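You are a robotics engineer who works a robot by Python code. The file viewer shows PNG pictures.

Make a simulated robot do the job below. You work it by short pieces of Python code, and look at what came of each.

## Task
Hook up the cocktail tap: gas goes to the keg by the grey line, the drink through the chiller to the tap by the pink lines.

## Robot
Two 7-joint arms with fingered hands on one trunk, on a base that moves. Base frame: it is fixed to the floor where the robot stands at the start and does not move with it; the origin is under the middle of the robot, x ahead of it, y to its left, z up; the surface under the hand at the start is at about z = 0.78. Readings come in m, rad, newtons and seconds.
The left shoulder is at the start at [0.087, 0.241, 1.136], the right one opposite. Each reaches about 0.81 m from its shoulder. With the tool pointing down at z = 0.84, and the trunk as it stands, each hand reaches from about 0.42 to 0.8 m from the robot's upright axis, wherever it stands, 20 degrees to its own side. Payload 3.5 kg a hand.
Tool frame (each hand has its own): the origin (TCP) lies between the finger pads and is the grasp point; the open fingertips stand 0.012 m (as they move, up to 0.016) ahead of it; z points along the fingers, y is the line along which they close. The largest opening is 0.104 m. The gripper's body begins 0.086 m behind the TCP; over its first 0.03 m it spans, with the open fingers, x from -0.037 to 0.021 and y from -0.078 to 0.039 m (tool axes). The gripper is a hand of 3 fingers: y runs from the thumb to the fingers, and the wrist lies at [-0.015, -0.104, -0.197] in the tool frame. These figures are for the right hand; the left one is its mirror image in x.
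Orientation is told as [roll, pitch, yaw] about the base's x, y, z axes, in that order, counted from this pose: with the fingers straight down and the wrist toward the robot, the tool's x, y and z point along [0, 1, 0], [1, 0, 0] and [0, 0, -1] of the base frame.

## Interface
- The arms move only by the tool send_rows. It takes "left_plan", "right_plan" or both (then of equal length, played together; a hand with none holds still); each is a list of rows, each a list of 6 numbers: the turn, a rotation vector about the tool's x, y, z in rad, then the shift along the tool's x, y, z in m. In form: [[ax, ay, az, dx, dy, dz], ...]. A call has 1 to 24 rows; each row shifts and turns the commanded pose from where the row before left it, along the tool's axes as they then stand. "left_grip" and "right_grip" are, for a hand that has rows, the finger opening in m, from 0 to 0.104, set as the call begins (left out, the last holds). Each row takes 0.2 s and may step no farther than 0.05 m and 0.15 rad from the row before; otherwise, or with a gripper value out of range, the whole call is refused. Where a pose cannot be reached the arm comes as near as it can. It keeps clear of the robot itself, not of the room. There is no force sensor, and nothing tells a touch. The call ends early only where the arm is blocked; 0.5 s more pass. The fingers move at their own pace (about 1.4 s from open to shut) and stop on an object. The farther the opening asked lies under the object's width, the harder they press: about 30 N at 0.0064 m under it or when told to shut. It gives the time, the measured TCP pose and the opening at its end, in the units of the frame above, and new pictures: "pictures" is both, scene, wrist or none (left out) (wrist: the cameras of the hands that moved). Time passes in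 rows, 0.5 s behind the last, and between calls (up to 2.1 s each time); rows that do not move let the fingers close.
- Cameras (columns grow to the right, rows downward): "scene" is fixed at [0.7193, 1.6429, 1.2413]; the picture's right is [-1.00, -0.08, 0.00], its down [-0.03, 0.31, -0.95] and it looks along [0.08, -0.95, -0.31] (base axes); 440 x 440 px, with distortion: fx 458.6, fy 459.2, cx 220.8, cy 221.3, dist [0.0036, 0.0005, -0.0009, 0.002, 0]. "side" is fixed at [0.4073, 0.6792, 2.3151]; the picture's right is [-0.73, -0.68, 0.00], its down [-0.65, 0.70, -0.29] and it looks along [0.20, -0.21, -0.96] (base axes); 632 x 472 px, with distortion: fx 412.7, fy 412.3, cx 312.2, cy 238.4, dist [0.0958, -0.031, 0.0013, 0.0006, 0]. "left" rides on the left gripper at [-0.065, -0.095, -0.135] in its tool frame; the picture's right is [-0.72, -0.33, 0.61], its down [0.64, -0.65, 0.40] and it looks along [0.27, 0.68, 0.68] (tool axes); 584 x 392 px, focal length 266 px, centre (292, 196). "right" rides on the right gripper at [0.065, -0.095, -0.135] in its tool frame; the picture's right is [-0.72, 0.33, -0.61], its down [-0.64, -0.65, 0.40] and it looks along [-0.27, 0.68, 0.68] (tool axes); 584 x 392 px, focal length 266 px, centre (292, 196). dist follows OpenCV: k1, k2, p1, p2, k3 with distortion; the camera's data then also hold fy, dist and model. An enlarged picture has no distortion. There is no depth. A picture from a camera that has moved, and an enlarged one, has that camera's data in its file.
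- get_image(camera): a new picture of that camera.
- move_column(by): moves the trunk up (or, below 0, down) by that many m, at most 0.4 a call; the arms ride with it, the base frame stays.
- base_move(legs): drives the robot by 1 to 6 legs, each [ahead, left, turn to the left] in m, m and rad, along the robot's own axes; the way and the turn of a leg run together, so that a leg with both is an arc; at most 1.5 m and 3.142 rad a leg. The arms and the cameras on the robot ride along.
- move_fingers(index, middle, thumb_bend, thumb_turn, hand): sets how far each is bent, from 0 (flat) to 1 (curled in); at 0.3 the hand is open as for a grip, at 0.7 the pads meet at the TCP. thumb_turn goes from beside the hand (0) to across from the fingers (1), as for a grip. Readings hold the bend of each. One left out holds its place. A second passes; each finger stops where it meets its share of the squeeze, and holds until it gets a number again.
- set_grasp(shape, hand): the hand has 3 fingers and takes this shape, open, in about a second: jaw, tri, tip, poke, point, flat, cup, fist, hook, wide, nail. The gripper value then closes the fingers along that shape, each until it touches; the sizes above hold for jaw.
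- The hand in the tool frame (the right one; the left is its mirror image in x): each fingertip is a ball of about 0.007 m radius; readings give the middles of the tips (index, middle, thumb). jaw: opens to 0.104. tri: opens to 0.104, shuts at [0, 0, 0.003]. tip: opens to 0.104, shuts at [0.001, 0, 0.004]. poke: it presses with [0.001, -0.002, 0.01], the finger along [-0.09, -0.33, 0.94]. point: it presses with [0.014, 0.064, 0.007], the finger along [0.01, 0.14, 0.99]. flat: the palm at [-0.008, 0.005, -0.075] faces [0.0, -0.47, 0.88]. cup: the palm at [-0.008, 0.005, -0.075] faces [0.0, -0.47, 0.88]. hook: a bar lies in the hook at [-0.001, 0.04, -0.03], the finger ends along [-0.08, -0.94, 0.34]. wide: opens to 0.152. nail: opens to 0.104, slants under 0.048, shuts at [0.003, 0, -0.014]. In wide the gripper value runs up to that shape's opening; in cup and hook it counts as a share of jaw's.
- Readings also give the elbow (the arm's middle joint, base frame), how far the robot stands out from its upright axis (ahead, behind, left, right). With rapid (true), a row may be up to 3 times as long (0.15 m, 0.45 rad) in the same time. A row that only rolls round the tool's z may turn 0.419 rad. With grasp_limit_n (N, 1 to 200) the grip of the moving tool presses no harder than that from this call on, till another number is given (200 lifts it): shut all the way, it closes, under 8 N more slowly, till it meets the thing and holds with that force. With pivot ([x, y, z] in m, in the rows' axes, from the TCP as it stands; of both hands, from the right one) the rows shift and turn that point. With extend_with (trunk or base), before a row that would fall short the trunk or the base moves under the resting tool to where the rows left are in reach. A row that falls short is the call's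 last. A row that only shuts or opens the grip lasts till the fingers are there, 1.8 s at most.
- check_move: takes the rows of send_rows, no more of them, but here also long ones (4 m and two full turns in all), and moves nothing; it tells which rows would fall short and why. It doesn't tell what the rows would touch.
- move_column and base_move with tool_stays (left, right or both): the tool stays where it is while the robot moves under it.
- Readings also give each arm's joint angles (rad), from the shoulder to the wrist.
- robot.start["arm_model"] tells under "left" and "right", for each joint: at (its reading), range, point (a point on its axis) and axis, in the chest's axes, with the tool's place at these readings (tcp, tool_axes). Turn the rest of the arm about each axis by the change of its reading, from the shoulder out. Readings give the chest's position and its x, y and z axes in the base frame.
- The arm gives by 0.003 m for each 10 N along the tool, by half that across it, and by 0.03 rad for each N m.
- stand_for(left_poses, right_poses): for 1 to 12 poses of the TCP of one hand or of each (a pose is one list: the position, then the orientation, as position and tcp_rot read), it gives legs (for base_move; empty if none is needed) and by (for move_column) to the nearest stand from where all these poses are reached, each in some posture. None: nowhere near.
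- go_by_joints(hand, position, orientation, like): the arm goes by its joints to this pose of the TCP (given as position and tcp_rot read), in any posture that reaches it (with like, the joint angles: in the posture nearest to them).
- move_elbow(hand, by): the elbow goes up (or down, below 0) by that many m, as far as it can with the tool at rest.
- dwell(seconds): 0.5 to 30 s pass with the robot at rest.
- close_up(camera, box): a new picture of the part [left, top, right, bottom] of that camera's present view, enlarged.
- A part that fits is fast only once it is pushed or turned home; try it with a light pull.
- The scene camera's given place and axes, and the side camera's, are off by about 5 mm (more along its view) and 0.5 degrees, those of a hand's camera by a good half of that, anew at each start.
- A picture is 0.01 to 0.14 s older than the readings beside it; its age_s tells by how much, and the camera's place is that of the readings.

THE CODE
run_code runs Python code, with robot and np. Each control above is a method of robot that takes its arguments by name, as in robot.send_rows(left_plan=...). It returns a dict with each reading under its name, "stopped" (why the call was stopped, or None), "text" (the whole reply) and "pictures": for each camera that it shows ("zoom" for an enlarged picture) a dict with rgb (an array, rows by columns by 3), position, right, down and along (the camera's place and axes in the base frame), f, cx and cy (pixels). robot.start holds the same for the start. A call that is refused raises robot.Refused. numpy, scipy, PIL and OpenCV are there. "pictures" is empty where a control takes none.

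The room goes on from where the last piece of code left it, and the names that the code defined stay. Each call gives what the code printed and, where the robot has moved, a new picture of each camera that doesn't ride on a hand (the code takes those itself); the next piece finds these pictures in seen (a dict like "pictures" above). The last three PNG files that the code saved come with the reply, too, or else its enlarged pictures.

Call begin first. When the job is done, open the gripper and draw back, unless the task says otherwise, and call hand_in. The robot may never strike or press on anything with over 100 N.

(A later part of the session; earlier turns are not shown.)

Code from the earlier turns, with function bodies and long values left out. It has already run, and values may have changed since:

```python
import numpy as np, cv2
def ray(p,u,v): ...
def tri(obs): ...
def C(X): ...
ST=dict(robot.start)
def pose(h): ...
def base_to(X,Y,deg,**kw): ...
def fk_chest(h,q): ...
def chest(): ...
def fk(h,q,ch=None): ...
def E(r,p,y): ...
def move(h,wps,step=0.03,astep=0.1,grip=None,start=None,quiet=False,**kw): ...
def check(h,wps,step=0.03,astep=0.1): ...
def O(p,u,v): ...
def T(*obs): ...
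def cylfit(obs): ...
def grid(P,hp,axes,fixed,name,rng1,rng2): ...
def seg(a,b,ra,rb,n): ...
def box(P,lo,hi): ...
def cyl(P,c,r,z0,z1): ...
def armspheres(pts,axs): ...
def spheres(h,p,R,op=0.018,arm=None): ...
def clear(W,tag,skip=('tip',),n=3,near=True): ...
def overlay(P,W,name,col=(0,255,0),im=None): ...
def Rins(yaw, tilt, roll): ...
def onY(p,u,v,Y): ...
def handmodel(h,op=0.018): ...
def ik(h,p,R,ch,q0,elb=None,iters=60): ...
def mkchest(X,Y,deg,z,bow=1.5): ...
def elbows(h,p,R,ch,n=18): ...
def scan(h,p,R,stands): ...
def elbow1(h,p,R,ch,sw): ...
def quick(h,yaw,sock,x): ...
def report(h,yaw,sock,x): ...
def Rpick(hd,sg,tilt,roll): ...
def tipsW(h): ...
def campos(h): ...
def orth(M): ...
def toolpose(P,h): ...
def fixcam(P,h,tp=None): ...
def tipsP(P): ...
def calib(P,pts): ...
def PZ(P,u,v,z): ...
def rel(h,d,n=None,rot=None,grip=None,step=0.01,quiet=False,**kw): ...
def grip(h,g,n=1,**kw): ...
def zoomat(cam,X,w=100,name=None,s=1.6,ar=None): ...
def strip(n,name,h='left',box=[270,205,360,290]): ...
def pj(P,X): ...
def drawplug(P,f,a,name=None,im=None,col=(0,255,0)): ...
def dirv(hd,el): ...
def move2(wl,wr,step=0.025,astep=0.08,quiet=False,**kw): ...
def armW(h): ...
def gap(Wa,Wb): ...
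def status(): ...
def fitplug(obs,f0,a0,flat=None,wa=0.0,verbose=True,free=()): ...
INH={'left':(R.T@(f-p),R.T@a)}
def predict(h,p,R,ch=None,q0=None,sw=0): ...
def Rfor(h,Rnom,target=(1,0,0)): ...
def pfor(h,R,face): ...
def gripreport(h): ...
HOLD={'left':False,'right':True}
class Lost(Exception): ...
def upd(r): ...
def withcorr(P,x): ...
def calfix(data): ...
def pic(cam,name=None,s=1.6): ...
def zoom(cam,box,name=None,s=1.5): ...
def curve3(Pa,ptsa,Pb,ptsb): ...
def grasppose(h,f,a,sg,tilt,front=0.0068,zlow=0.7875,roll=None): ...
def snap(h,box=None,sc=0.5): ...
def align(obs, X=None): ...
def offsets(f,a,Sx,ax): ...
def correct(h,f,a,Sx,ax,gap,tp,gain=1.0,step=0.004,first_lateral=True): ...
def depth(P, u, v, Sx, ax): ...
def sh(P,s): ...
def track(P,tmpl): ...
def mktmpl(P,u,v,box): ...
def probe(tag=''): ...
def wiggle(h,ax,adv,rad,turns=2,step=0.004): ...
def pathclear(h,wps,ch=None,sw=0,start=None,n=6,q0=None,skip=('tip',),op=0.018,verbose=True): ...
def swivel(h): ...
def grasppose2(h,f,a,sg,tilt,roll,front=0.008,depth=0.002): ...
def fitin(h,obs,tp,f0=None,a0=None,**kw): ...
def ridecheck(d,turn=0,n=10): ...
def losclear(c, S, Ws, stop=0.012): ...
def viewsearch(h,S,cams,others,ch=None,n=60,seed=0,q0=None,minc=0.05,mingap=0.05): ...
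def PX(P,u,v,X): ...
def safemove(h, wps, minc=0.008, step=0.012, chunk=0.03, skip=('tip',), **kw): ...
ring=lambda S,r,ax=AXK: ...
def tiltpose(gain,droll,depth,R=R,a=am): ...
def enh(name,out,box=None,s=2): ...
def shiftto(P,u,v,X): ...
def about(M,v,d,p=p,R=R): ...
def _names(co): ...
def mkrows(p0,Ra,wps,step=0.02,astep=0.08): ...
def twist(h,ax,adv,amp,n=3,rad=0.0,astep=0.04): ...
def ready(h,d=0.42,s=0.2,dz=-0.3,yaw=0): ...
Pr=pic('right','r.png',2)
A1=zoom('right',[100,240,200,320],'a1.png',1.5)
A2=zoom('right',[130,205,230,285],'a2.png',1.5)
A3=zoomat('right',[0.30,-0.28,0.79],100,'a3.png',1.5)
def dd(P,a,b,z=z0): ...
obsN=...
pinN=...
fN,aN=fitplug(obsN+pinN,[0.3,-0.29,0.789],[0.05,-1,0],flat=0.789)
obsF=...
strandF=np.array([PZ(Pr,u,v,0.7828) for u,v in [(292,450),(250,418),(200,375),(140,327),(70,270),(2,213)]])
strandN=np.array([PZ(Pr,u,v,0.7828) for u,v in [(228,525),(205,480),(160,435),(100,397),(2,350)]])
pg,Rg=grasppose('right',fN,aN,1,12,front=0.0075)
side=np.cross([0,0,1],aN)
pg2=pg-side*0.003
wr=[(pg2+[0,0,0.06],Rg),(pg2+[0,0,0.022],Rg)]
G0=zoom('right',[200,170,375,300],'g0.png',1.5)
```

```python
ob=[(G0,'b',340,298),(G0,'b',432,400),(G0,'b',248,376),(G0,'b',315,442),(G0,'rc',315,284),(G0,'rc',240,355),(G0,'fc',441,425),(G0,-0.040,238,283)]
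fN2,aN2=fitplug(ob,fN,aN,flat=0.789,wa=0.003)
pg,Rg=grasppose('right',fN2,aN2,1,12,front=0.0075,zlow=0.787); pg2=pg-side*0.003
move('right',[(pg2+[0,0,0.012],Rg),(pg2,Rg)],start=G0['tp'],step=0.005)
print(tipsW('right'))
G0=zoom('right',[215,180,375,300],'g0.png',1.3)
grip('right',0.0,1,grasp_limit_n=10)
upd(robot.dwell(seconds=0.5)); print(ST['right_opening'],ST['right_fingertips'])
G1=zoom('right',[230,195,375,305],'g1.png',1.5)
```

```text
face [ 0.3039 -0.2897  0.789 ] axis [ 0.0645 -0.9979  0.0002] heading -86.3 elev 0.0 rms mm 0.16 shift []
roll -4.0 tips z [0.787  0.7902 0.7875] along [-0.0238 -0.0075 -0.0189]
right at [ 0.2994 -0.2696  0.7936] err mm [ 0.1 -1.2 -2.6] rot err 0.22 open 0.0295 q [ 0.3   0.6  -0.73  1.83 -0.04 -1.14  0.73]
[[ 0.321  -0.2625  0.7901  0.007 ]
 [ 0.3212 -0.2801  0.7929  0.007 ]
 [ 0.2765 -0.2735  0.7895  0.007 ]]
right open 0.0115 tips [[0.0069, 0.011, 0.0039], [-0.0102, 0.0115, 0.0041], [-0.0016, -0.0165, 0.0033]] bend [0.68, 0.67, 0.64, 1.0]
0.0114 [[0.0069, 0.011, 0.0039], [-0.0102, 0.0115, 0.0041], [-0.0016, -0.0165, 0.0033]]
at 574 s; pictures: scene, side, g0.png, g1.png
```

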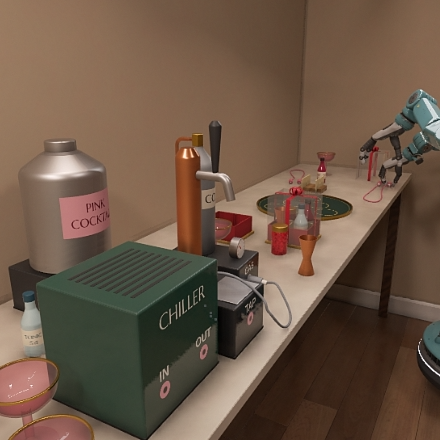

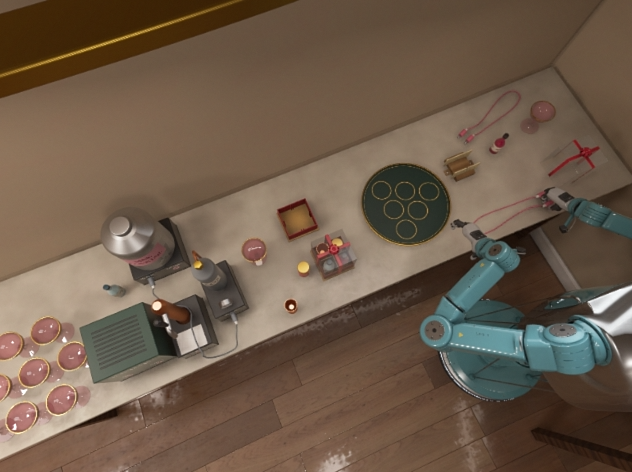

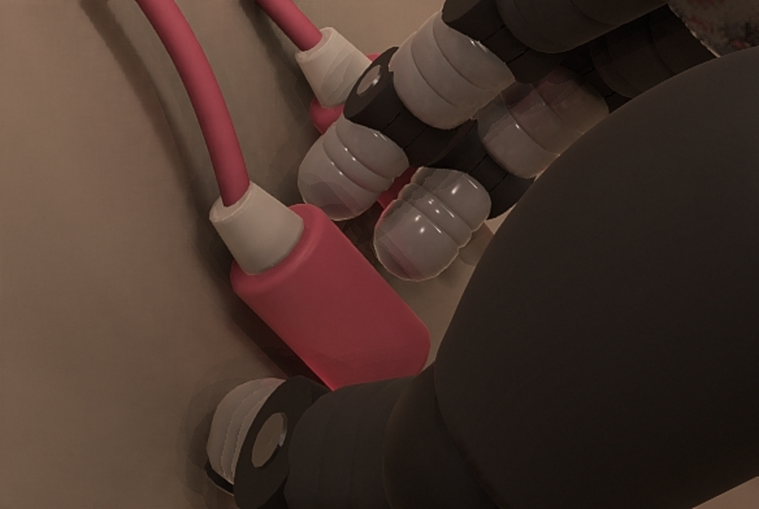

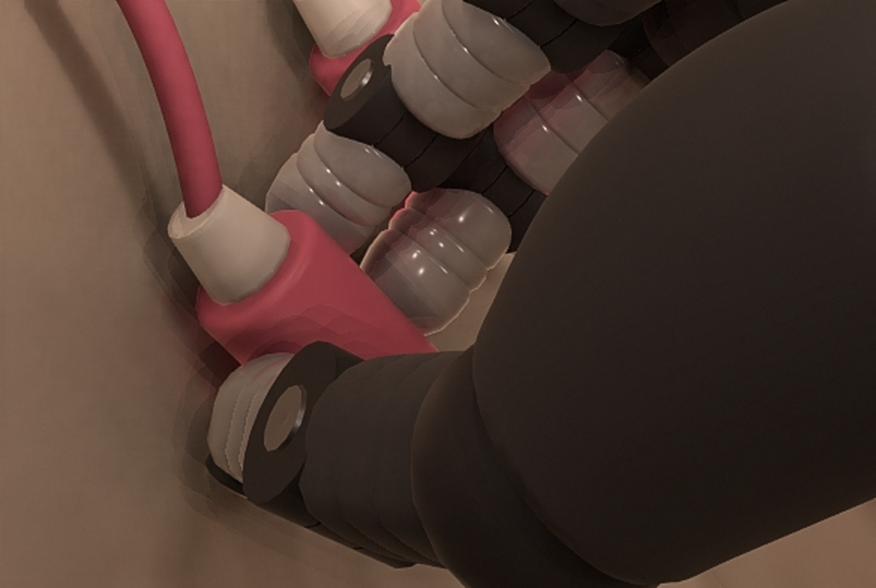

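```python
p,R=G1['tp']; INH['right']=(Rg.T@(fN2-pg),Rg.T@aN2)
own=[(G1,'b',320,225),(G1,'b',430,342),(G1,'b',203,328),(G1,'b',240,360),(G1,'rc',292,210),(G1,'rc',196,300),(G1,-0.040,196,211)]
ff,aa=fitin('right',own,G1['tp'],wa=0.002)
ff,aa=fitin('right',own,G1['tp'],flat=0.789,wa=0.002)
print(tipsW('right'))
```

```text
face [ 0.2981 -0.2906  0.7891] axis [ 0.093  -0.9957 -0.0011] heading -84.7 elev -0.1 rms mm 0.07 shift []
in hand (array([-0.018 , -0.0035,  0.0081]), array([-0.9774,  0.0267,  0.2098]))
right along [-24.8017  -8.0332 -17.3536] above axis [-1.0549  2.339   1.1571] radial [15.2352 15.4103 12.5765]
face [ 0.2983 -0.2907  0.789 ] axis [ 0.0928 -0.9957 -0.    ] heading -84.7 elev -0.0 rms mm 0.06 shift []
in hand (array([-0.018 , -0.0034,  0.0082]), array([-0.9776,  0.0266,  0.2088]))
right along [-24.9045  -8.1324 -17.4525] above axis [-0.8904  2.4852  1.3138] radial [15.106  15.3169 12.7096]
[[ 0.3116 -0.2641  0.7887  0.007 ]
 [ 0.313  -0.2808  0.7921  0.007 ]
 [ 0.2846 -0.2743  0.7892  0.007 ]]
at 574 s; pictures: none, as the robot has not moved
```

```python
grip('right',0.021,1); print(pose('right')[0],tipsW('right')[:,2])
rel('right',[-0.001,0,-0.0012],n=1); print(tipsW('right')[:,2])
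grip('right',0.0,1,grasp_limit_n=10)
upd(robot.dwell(seconds=0.5)); print(ST['right_opening'],ST['right_fingertips'],pose('right')[0],tipsW('right')[:,2])
G1=zoom('right',[230,195,375,305],'g1.png',1.5)
```

```text
right open 0.0226 tips [[0.0054, 0.016, 0.0034], [-0.0116, 0.0164, 0.0039], [-0.0021, -0.0212, 0.0028]] bend [0.64, 0.63, 0.6, 1.0]
[ 0.3003 -0.2709  0.7935] [0.7902 0.7932 0.7897]
right at [ 0.2997 -0.2709  0.7936] err mm [-0.4 -0.1 -1.3] rot err 0.11 open 0.0226 q [ 0.3   0.6  -0.73  1.83 -0.04 -1.14  0.73]
[0.7903 0.7933 0.7899]
right open 0.0119 tips [[0.0063, 0.0112, 0.0047], [-0.011, 0.01, 0.0042], [-0.0025, -0.0169, 0.0031]] bend [0.68, 0.67, 0.63, 1.0]
0.012 [[0.0063, 0.0112, 0.0047], [-0.011, 0.01, 0.0042], [-0.0025, -0.0169, 0.0031]] [ 0.2979 -0.2699  0.7932] [0.788  0.792  0.7896]
at 580 s; pictures: scene, side, g1.png
```

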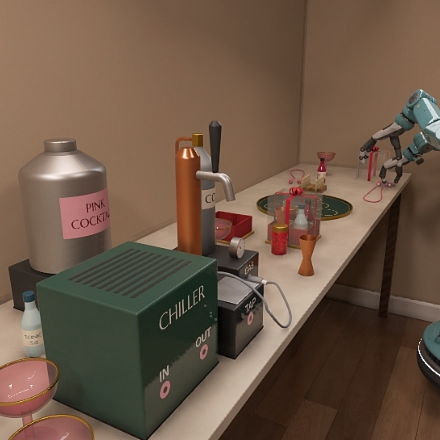

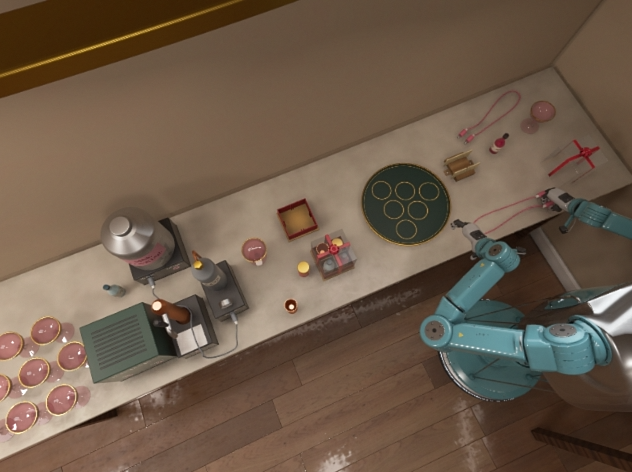

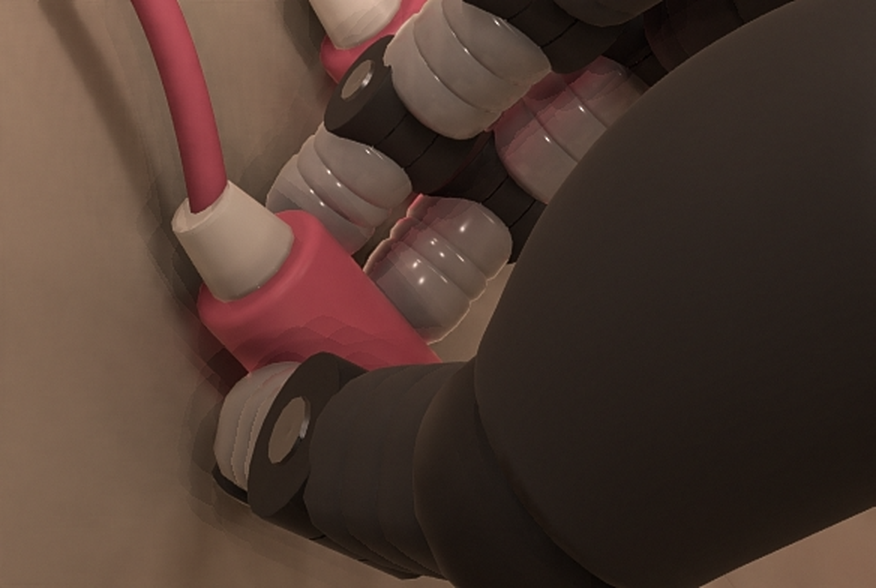

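```python
HOLD['right']=True
rel('right',[-0.004,0,0.03],n=5)
upd(robot.dwell(seconds=1.5)); print(ST['right_opening'],ST['right_fingertips'])
G2=zoom('right',[230,195,375,305],'g2.png',1.5)
Pr=pic('right','r.png',2)
```

```text
right at [ 0.2935 -0.2703  0.8199] err mm [0.4 0.3 3.3] rot err 0.25 open 0.0102 q [ 0.31  0.64 -0.72  1.94  0.   -1.22  0.73]
0.011 [[0.0063, 0.0112, 0.0047], [-0.011, 0.01, 0.0042], [-0.0018, -0.018, 0.0022]]
at 586 s; pictures: scene, side, g2.png, r.png
```

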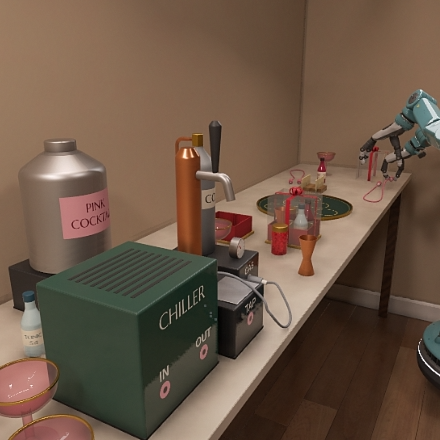

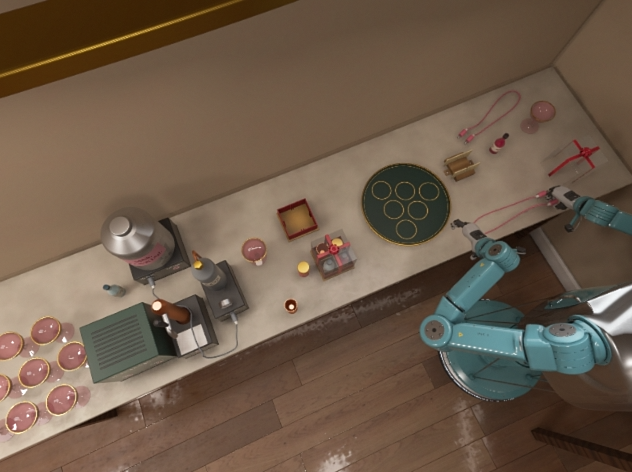

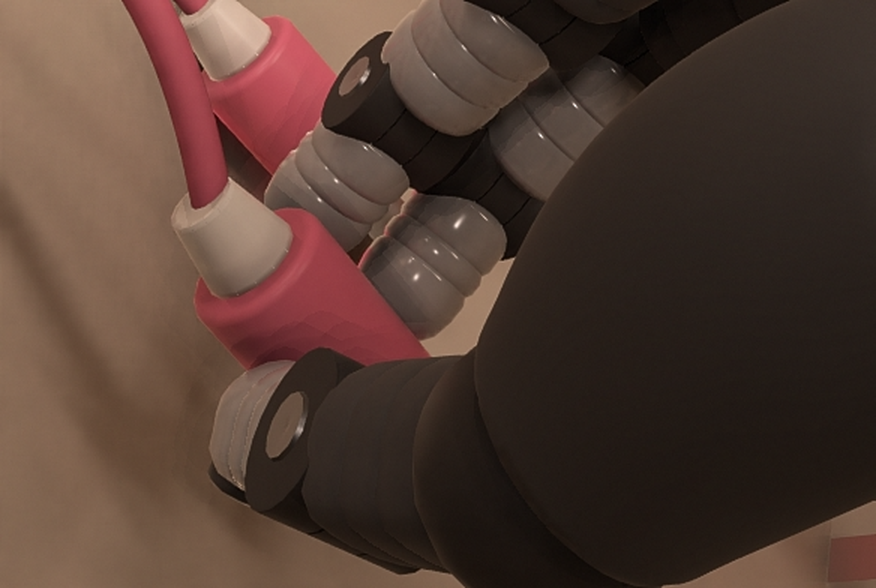

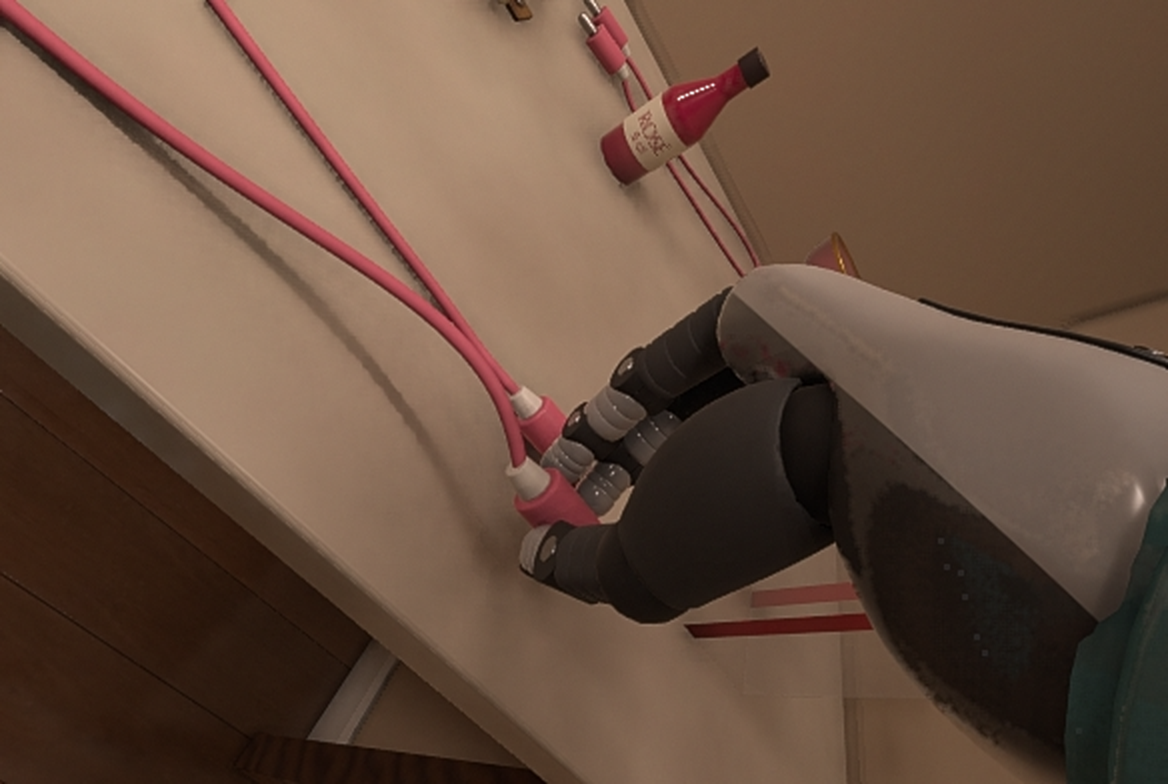

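```python
p,R=pose('right')
move('right',[(np.array([0.30,-0.275,0.92]),R),(np.array([0.30,-0.27,1.0]),R)],step=0.012)
wl=[(np.array([0.30,0.10,0.93]),E(0,0,-60))]
pathclear('left',wl,sw=swivel('left')[1],skip=())
move('left',wl,step=0.03,grip=0.04); status(); print(ST['right_opening'])
Pl=pic('left','l.png',2)
Pr=pic('right','r.png',2)
Zb=zoomat('side',[0.32,-0.12,0.85],120,'zb.png',1.6)
```

```text
right at [ 0.3002 -0.2704  1.0009] err mm [-0.2  0.4 -0.9] rot err 0.0 open 0.0125 q [ 0.61  0.66 -0.57  2.26  0.33 -1.75  0.61]
[0.3  0.1  0.93] (0.1385, 'counter', 'tip') ikerr 0.0 q [ 0.77  0.74 -0.83  1.91  1.1  -1.16 -0.17]
left at [0.2995 0.099  0.9297] err mm [0.5 1.  0.3] rot err 0.36 open 0.0379 q [ 0.82  0.77 -0.92  1.92  1.11 -1.11 -0.14]
L [(0.1423, 'counter', 'finger'), (0.143, 'tray', 'finger')] R [(0.1232, 'giftR', 'finger'), (0.1308, 'wallR', 'elbow')] arms gap 0.267
0.0104
at 594 s; pictures: scene, side, l.png, r.png, zb.png
```

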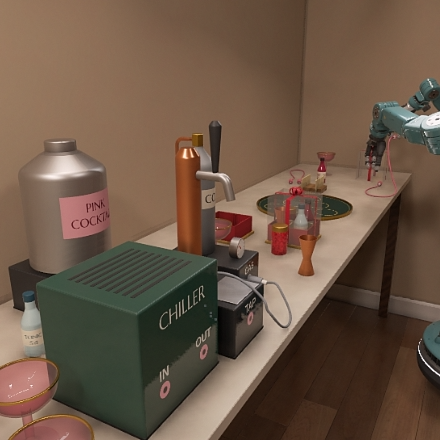

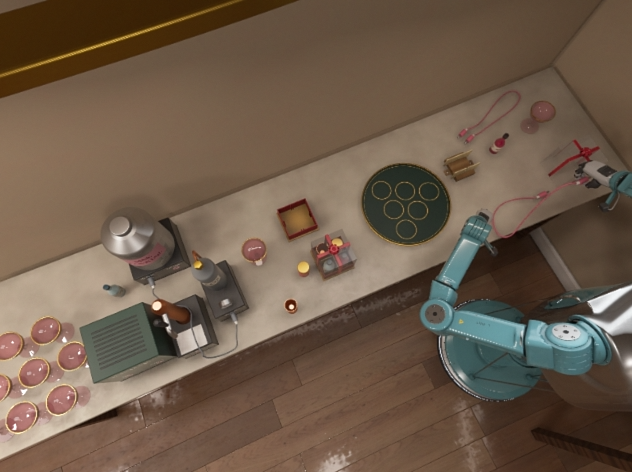

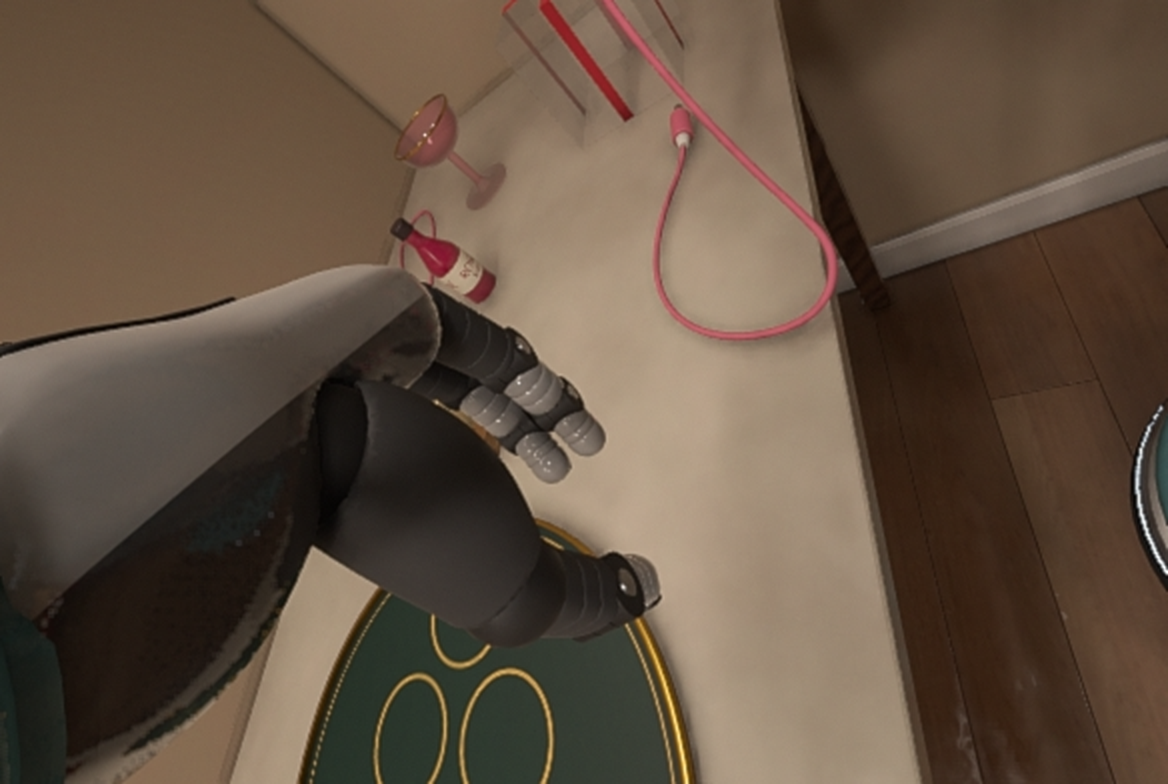

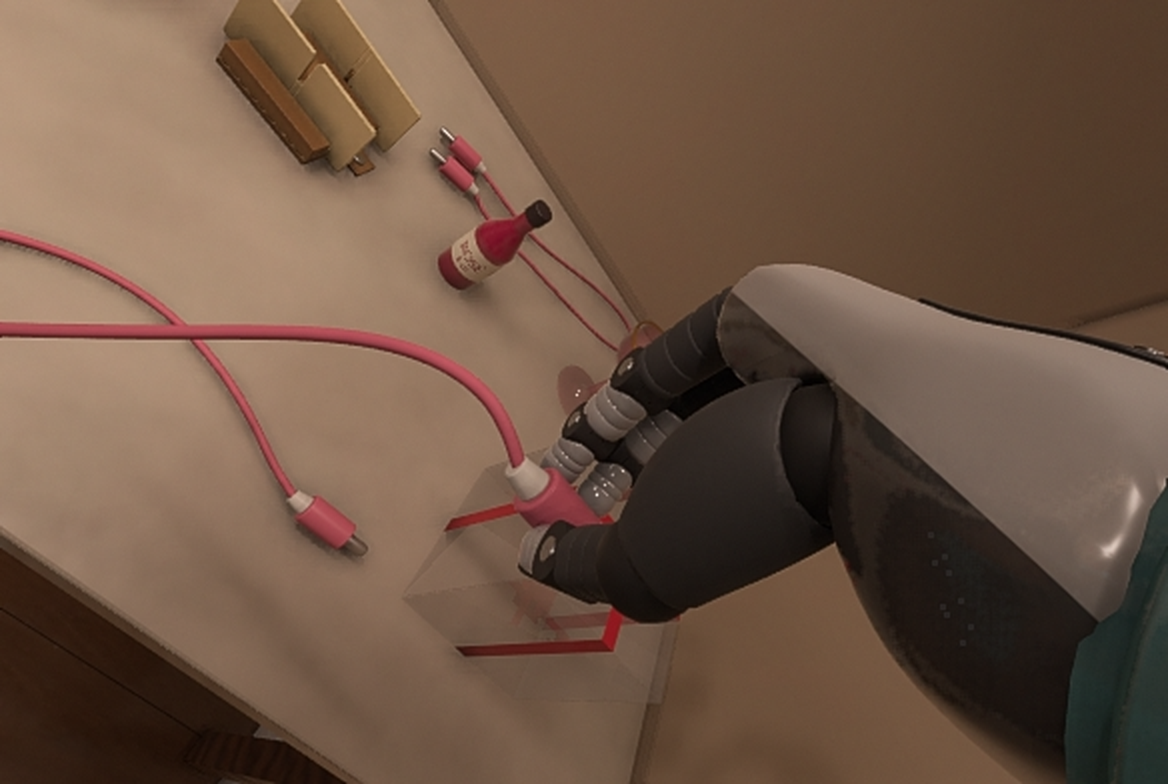

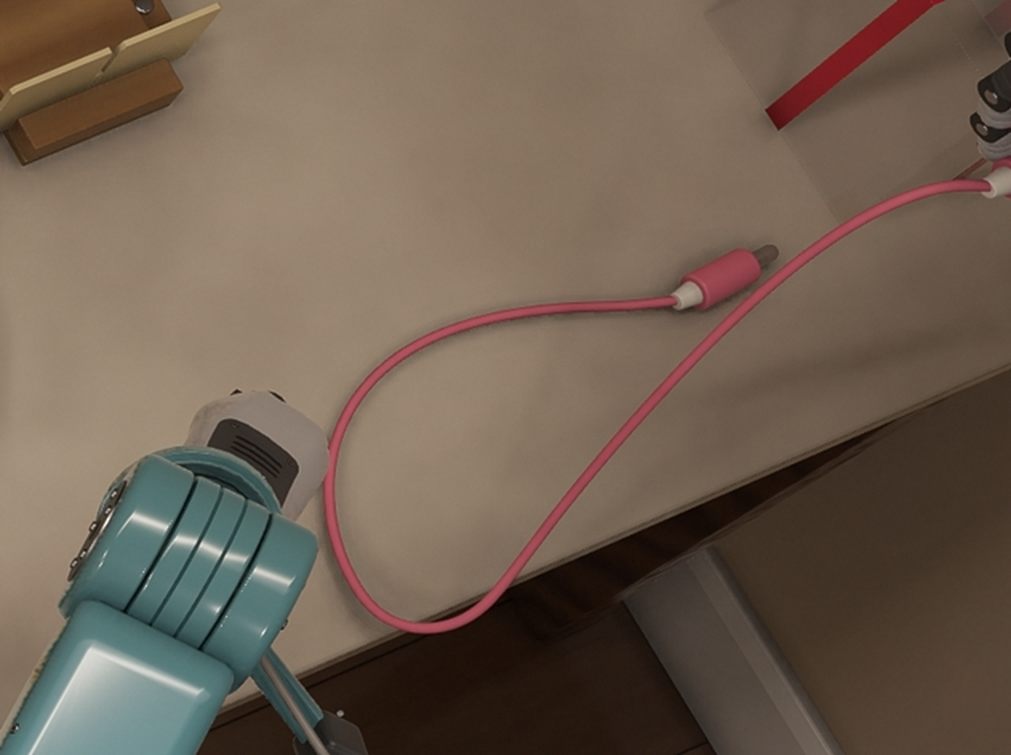

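```python
upd(robot.move_column(by=0.07))
move('right',[(np.array([0.33,-0.27,1.075]),pose('right')[1])],step=0.012)
move('left',[(np.array([0.33,0.03,0.93]),E(0,0,-50))],step=0.03); status()
Pa=pic('left','la.png',2)
move('left',[(np.array([0.25,-0.01,0.92]),E(0,0,-20))],step=0.03); status()
Pb=pic('left','lb.png',2); print(ST['right_opening'])
```

```text
right at [ 0.33   -0.2713  1.076 ] err mm [ 0.   1.3 -1. ] rot err 0.13 open 0.0101 q [ 0.6   0.51 -0.47  2.1   0.26 -1.73  0.42]
left at [0.3292 0.0322 0.9309] err mm [ 0.8 -2.2 -0.9] rot err 0.19 open 0.0381 q [ 0.72  0.45 -0.92  1.61  0.79 -1.05 -0.02]
L [(0.1436, 'counter', 'finger'), (0.1552, 'tray', 'finger')] R [(0.1662, 'wallR', 'elbow'), (0.1806, 'giftR', 'finger')] arms gap 0.243
left at [ 0.2508 -0.0118  0.9208] err mm [-0.8  1.8 -0.8] rot err 0.41 open 0.0381 q [ 0.44  0.29 -0.95  1.91  0.08 -1.38  0.71]
L [(0.1336, 'counter', 'finger'), (0.1994, 'tray', 'finger')] R [(0.1662, 'wallR', 'elbow'), (0.1807, 'giftR', 'finger')] arms gap 0.175
0.011
at 600 s; pictures: scene, side, la.png, lb.png
```

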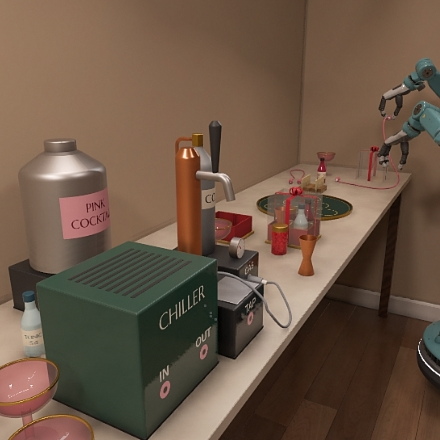

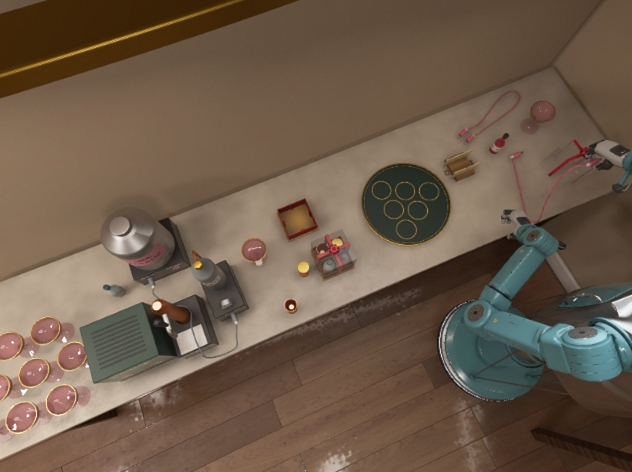

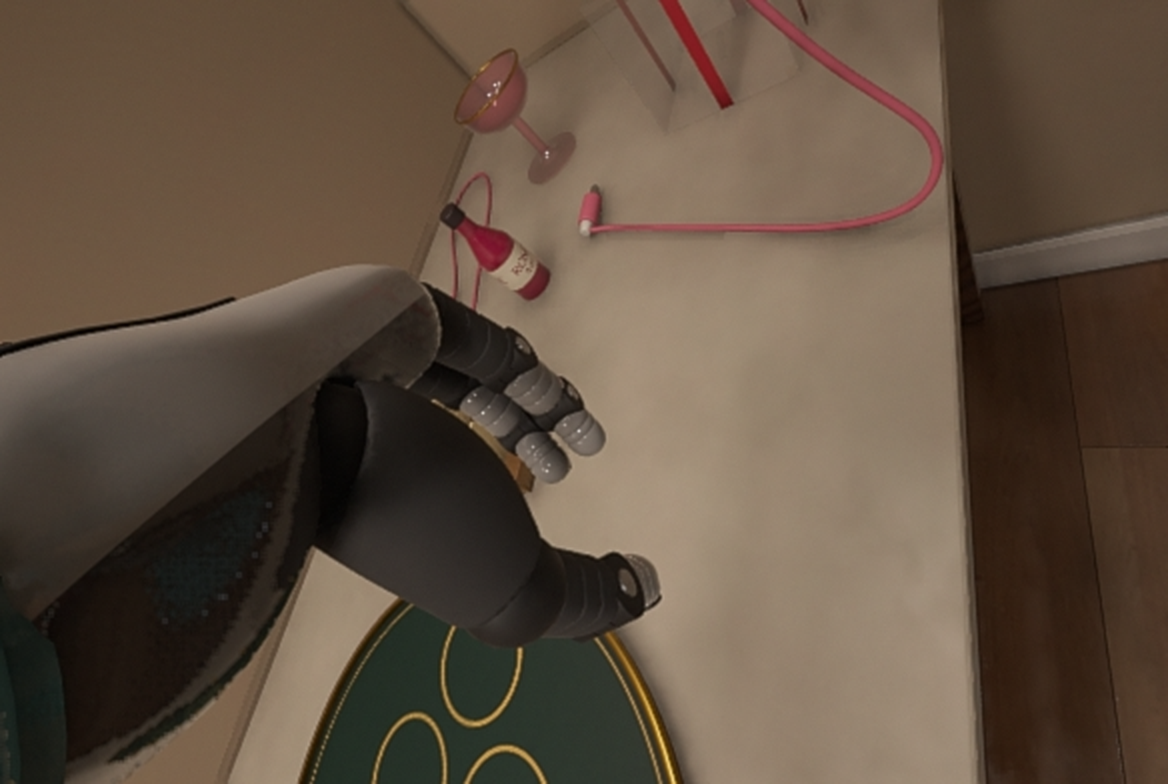

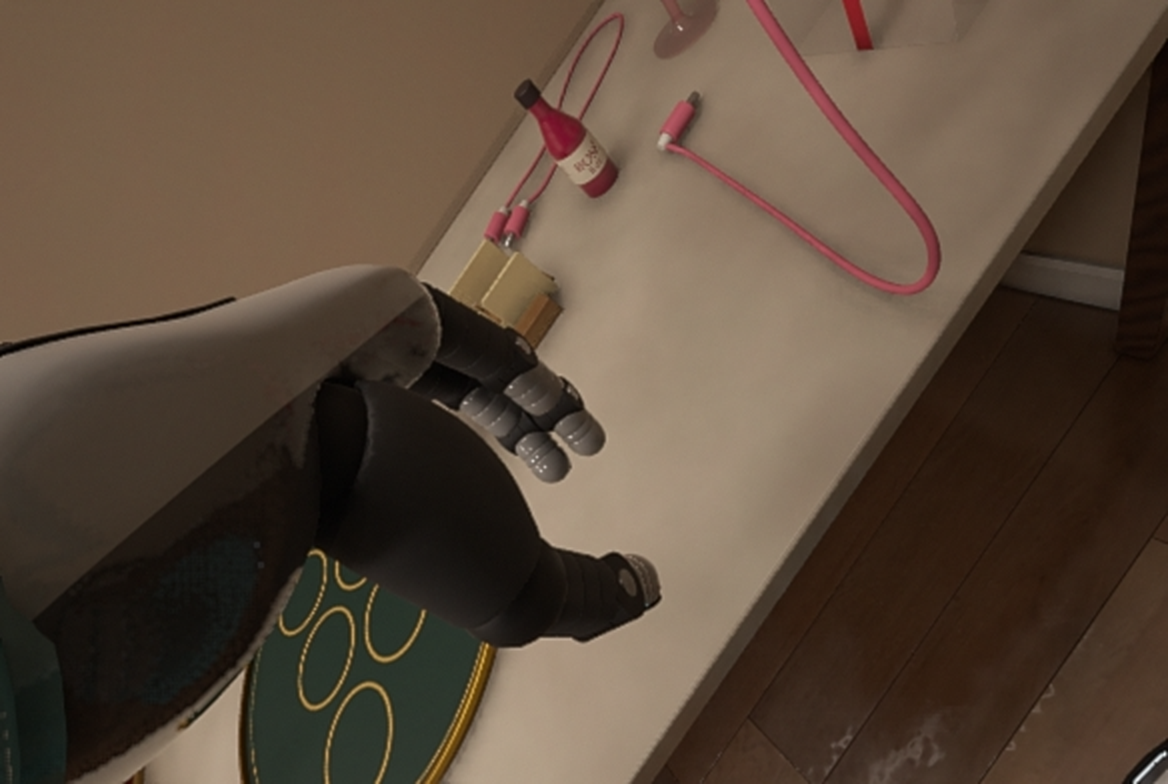

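```python
cv=curve3(Pb,[(672,147),(730,184),(790,225),(850,268),(895,288),(925,283),(935,250),(915,210),(870,160),(820,95),(780,38)],Pa,[(595,228),(700,229),(800,228),(850,224),(880,218),(905,208),(920,197),(933,178),(937,160),(932,140),(920,122),(895,104),(870,90),(810,47),(755,2)])
print(cv)
```

```text
[[ 0.2689 -0.1149  0.9614  0.0001]
 [ 0.2623 -0.1201  0.9402  0.0002]
 [ 0.2526 -0.1244  0.9164  0.    ]
 [ 0.242  -0.1289  0.8889  0.    ]
 [ 0.244  -0.145   0.8507  0.    ]
 [ 0.2638 -0.1819  0.7901  0.    ]
 [ 0.2462 -0.1726  0.837   0.    ]
 [ 0.3889 -0.3346  0.6226  0.0002]
 [ 0.268  -0.1795  0.8806  0.0002]
 [ 0.2841 -0.1846  0.9074  0.0003]
 [ 0.2966 -0.1896  0.9297  0.0001]]
at 600 s; pictures: none, as the robot has not moved
```

```python
from scipy.interpolate import splprep,splev
def densify(pts,n=150):
    pts=np.array(pts,float); tck,_=splprep(pts.T,s=0,k=min(3,len(pts)-1)); return np.array(splev(np.linspace(0,1,n),tck)).T
def curveDTW(Pa,ptsa,Pb,ptsb,n=150,every=8):
    A_=densify(ptsa,n); B_=densify(ptsb,n)
    ra=[tuple(C(x) for x in ray(*O(Pa,*q))) for q in A_]; rb=[tuple(C(x) for x in ray(*O(Pb,*q))) for q in B_]
    oa,ob=ra[0][0],rb[0][0]; da=np.array([r[1] for r in ra]); db=np.array([r[1] for r in rb])
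    nn=np.cross(da[:,None],db[None]); D=np.abs(nn@(ob-oa))/np.linalg.norm(nn,axis=2)
    S=np.full((n,n),9.); S[0,0]=D[0,0]; bk=np.zeros((n,n),int)
    for i in range(1,n):
        for j in range(n):
            lo=max(0,j-4); c=S[i-1,lo:j+1]+0.0002*(np.arange(lo,j+1)[::-1]-lo-1)**2; k=c.argmin(); S[i,j]=c[k]+D[i,j]; bk[i,j]=lo+k
    j=S[-1].argmin(); path=[]
    for i in range(n-1,-1,-1): path.append((i,j)); j=bk[i,j]
    out=[]
    for i,j in path[::-1][::every]:
        X,e=tri([O(Pa,*A_[i]),O(Pb,*B_[j])]); out.append(np.r_[C(X),e[0]])
    return np.array(out)
cv=curveDTW(Pb,[(672,147),(730,184),(790,225),(850,268),(895,288),(925,283),(935,250),(915,210),(870,160),(820,95),(780,38)],Pa,[(595,228),(700,229),(800,228),(850,224),(880,218),(905,208),(920,197),(933,178),(937,160),(932,140),(920,122),(895,104),(870,90),(810,47),(755,2)])
print(cv)
```

```text
[[ 0.5133 -0.2493  0.7883  0.0005]
 [ 0.4693 -0.2355  0.7881  0.0003]
 [ 0.4367 -0.2268  0.7842  0.    ]
 [ 0.4066 -0.2182  0.7814  0.0004]
 [ 0.3742 -0.2064  0.7833  0.0004]
 [ 0.3485 -0.1977  0.7833  0.0002]
 [ 0.3217 -0.1869  0.7874  0.    ]
 [ 0.2979 -0.1776  0.792   0.0001]
 [ 0.277  -0.1718  0.7967  0.    ]
 [ 0.2578 -0.1707  0.8057  0.0003]
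 [ 0.2453 -0.1697  0.8334  0.0003]
 [ 0.2481 -0.1746  0.8476  0.0001]
 [ 0.2544 -0.1765  0.8606  0.0002]
 [ 0.2616 -0.178   0.8709  0.0003]
 [ 0.2693 -0.1801  0.8815  0.0001]
 [ 0.2755 -0.1815  0.8921  0.0003]
 [ 0.2819 -0.184   0.903   0.0001]
 [ 0.2873 -0.1858  0.9133  0.0003]
 [ 0.2933 -0.1884  0.9237  0.0002]]
at 600 s; pictures: none, as the robot has not moved
```

```python
def cagepose(c,xdir,zdir,depth=0.014):
    z=np.array(zdir,float); z/=np.linalg.norm(z); x=np.array(xdir,float); x-=z*(x@z); x/=np.linalg.norm(x)
    R=np.c_[x,np.cross(z,x),z]; return np.array(c)+z*depth,R
pcg,Rcg=cagepose([0.2465,-0.172,0.842],[-0.12,0.15,-0.98],[0.15,-0.9,-0.38]); print(pcg,Rcg)
wl=[(pcg-Rcg[:,2]*0.09,Rcg),(pcg-Rcg[:,2]*0.04,Rcg),(pcg,Rcg)]
pathclear('left',wl,sw=swivel('left')[1],skip=()); check('left',wl)
q,err,W,tag=predict('left',pcg,Rcg,None,None,-20); print(gap(W,armW('right')[0]))
move('left',wl[:2],step=0.025,astep=0.1,grip=0.05); status()
Pa=pic('left','la.png',2); overlay(Pa,cv[:,:3],'lao.png')
```

```text
[ 0.2486 -0.1847  0.8366] [[-0.1578  0.9757  0.1518]
 [ 0.3617  0.2001 -0.9106]
 [-0.9189 -0.0888 -0.3845]]
[ 0.235 -0.103  0.871] (0.0702, 'counter', 'tip') ikerr 0.0 q [ 0.25  0.32 -1.1   1.5  -0.83 -0.33  2.67]
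[ 0.243 -0.148  0.852] (0.051, 'counter', 'tip') ikerr 0.0 q [ 0.35  0.18 -1.21  1.29 -1.04 -0.37  2.93]
[ 0.249 -0.185  0.837] (0.0356, 'counter', 'tip') ikerr 0.0498 q [ 0.4   0.04 -1.26  1.07 -1.22 -0.37  3.  ]
every row is in reach
left fingertips at the last pose, as now bent (base frame): [[0.173, -0.282, 0.837], [0.175, -0.276, 0.821], [0.121, -0.267, 0.837]]
0.22077336025273497
left at [ 0.2401 -0.1486  0.85  ] err mm [2.4 0.2 2. ] rot err 0.41 open 0.0477 q [ 0.05 -0.04 -0.65  1.28  0.21 -0.1   1.14]
L [(0.0492, 'counter', 'finger'), (0.2175, 'tray', 'finger')] R [(0.1674, 'wallR', 'elbow'), (0.1806, 'giftR', 'finger')] arms gap 0.226
Traceback (most recent call last):
  File "code163", line 9, in <module>
    Pa=pic('left','la.png',2); overlay(Pa,cv[:,:3],'lao.png')
                               ~~~~~~~^^^^^^^^^^^^^^^^^^^^^^^
  File "code12", line 62, in overlay
    u=(proj(P,X)+0.5)*s-0.5; cv2.circle(im,(int(round(u[0])),int(round(u[1]))),max(1,int(w[3]*P['f']*s/z)),col,1,cv2.LINE_AA)
                                                                                         ~^^^
IndexError: index 3 is out of bounds for axis 0 with size 3
at 605 s; pictures: scene, side, la.png
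```

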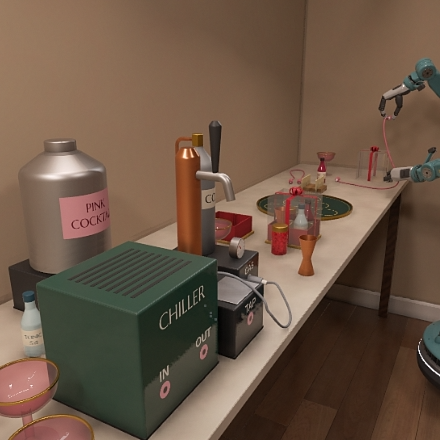

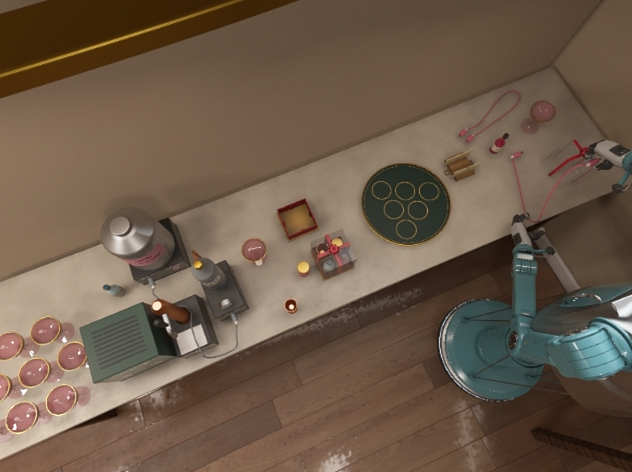

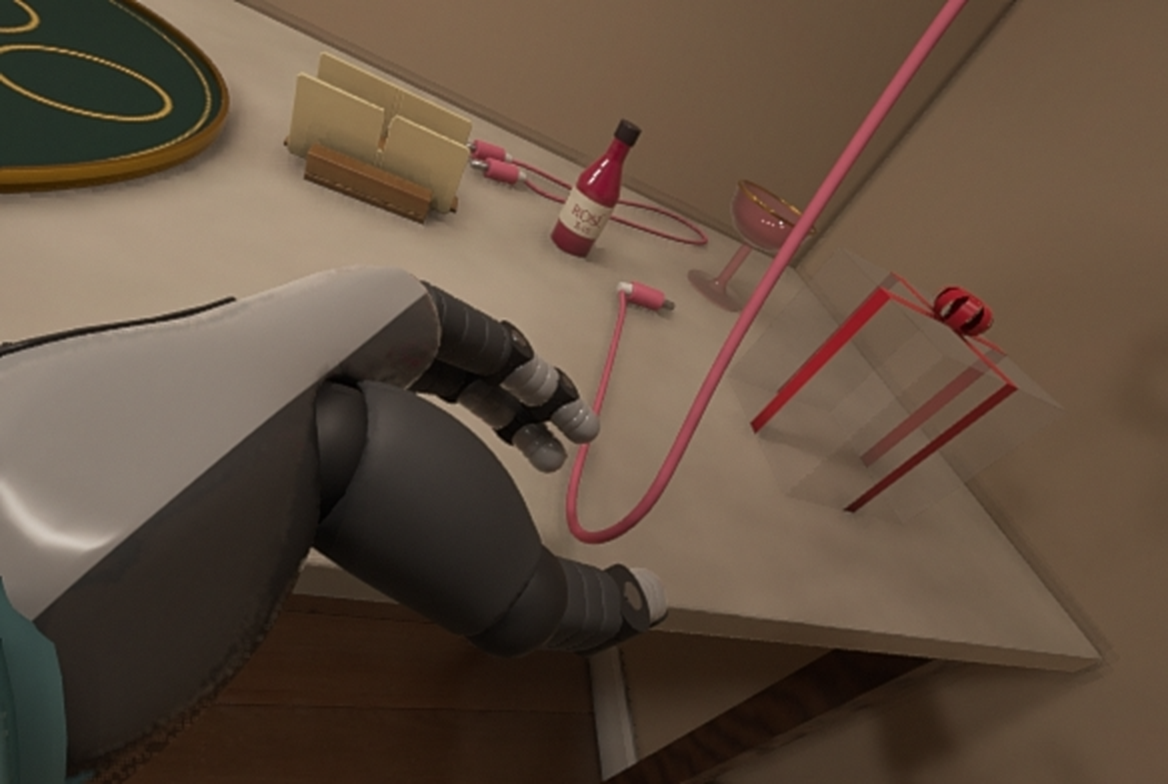

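```python
overlay(Pa,np.c_[cv[:,:3],np.full(len(cv),0.003)],'lao.png')
move('left',[(pcg,Rcg)],step=0.01); status()
Pb=pic('left','lb.png',2); print(ST['right_opening'])
```

```text
left at [ 0.2497 -0.1839  0.8381] err mm [-1.1 -0.8 -1.5] rot err 0.17 open 0.0477 q [ 0.26 -0.02 -1.    1.07 -1.3  -0.23  2.97]
L [(0.0373, 'counter', 'finger'), (0.1966, 'giftR', 'finger')] R [(0.1675, 'wallR', 'elbow'), (0.1807, 'giftR', 'finger')] arms gap 0.219
0.0106
at 607 s; pictures: scene, side, lao.png, lb.png
```

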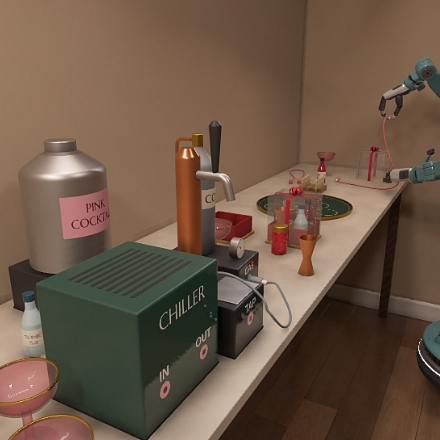

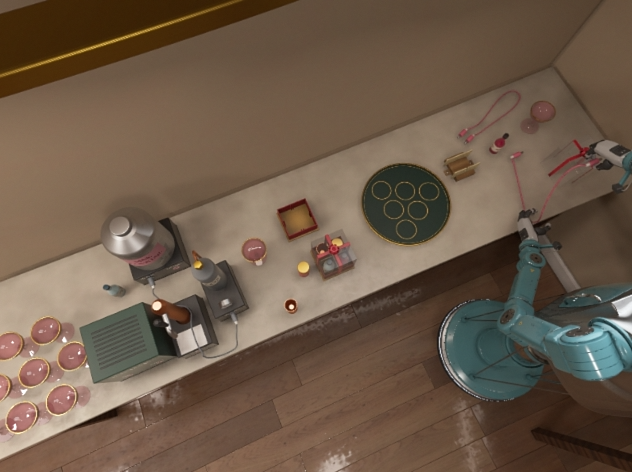

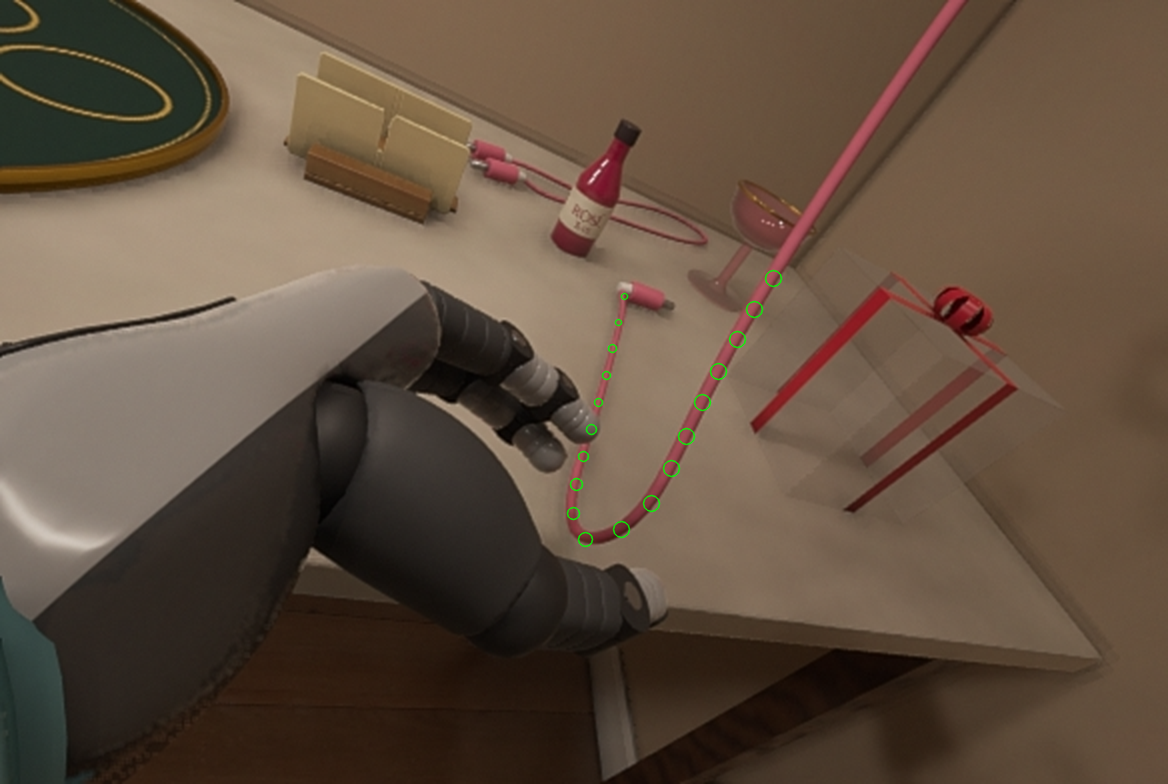

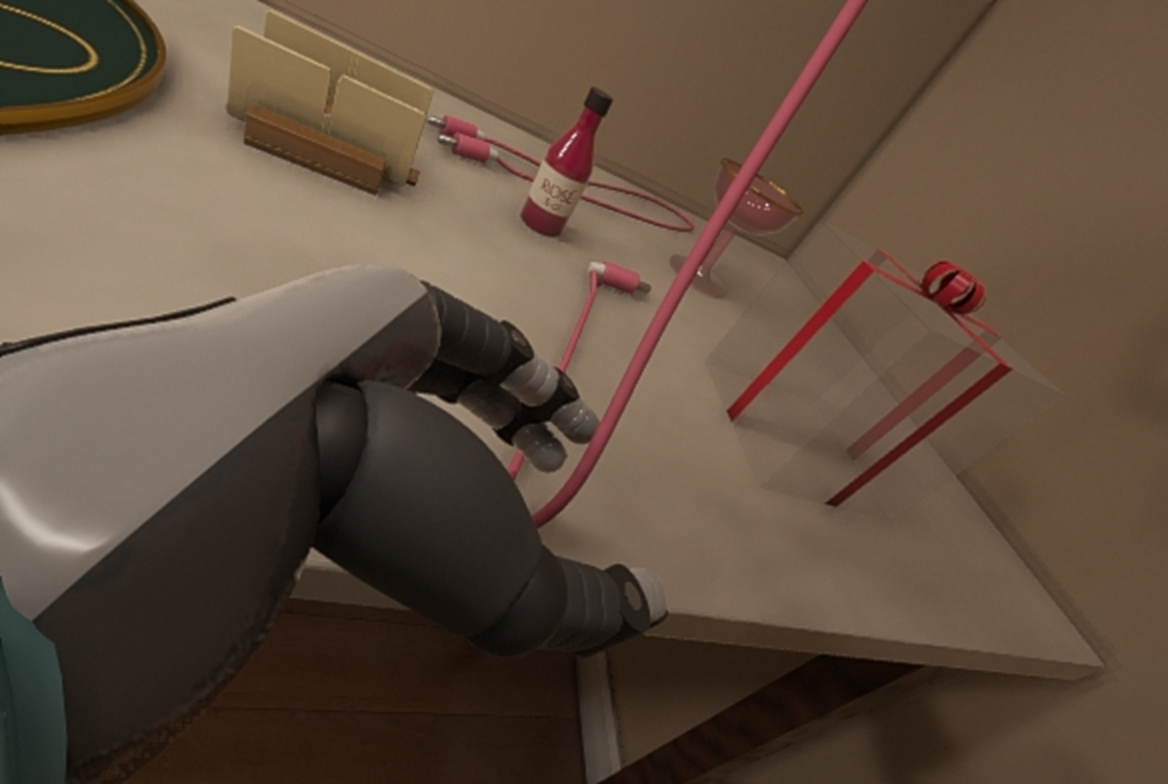

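```python
grip('left',0.0,1,grasp_limit_n=8)
upd(robot.dwell(seconds=0.5)); print(ST['left_opening'],ST['left_fingertips'],ST['right_opening'])
Pb=zoom('left',[200,140,400,320],'lb.png',1.4)
wl=[(np.array([0.26,-0.15,0.88]),Rpick(-92,1,50,0)),(np.array([0.28,-0.09,0.96]),Rpick(-90,1,25,0)),(np.array([0.29,-0.04,1.03]),Rpick(-90,1,10,0))]
pathclear('left',wl,sw=swivel('left')[1],skip=()); check('left',wl)
for w in wl: print(gap(predict('left',*w,None,None,-20)[2],armW('right')[0]))
```

```text
left open 0.0001 tips [[-0.007, 0.0039, 0.0031], [0.0116, 0.0006, 0.0045], [-0.0004, -0.0059, 0.0044]] bend [0.7, 0.71, 0.7, 1.0]
0.0001 [[-0.0062, 0.0026, 0.0043], [0.011, -0.0016, 0.0033], [0.001, -0.0039, 0.0038]] 0.0118
[ 0.26 -0.15  0.88] (0.0441, 'counter', 'tip') ikerr 0.0 q [ 0.26  0.07 -0.82  1.44  0.22 -0.5   1.08]
[ 0.28 -0.09  0.96] (0.0948, 'counter', 'tip') ikerr 0.0 q [ 0.36  0.05 -0.76  1.81  0.01 -1.27  1.  ]
[ 0.29 -0.04  1.03] (0.1761, 'counter', 'tip') ikerr 0.0 q [ 0.5  -0.02 -0.7   1.94 -0.05 -1.71  0.8 ]
every row is in reach
left fingertips at the last pose, as now bent (base frame): [[0.246, -0.164, 1.027], [0.25, -0.146, 1.025], [0.244, -0.155, 1.026]]
0.1701841107697703
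0.08967594689048919
0.07084686274707729
at 611 s; pictures: scene, side, lb.png
```

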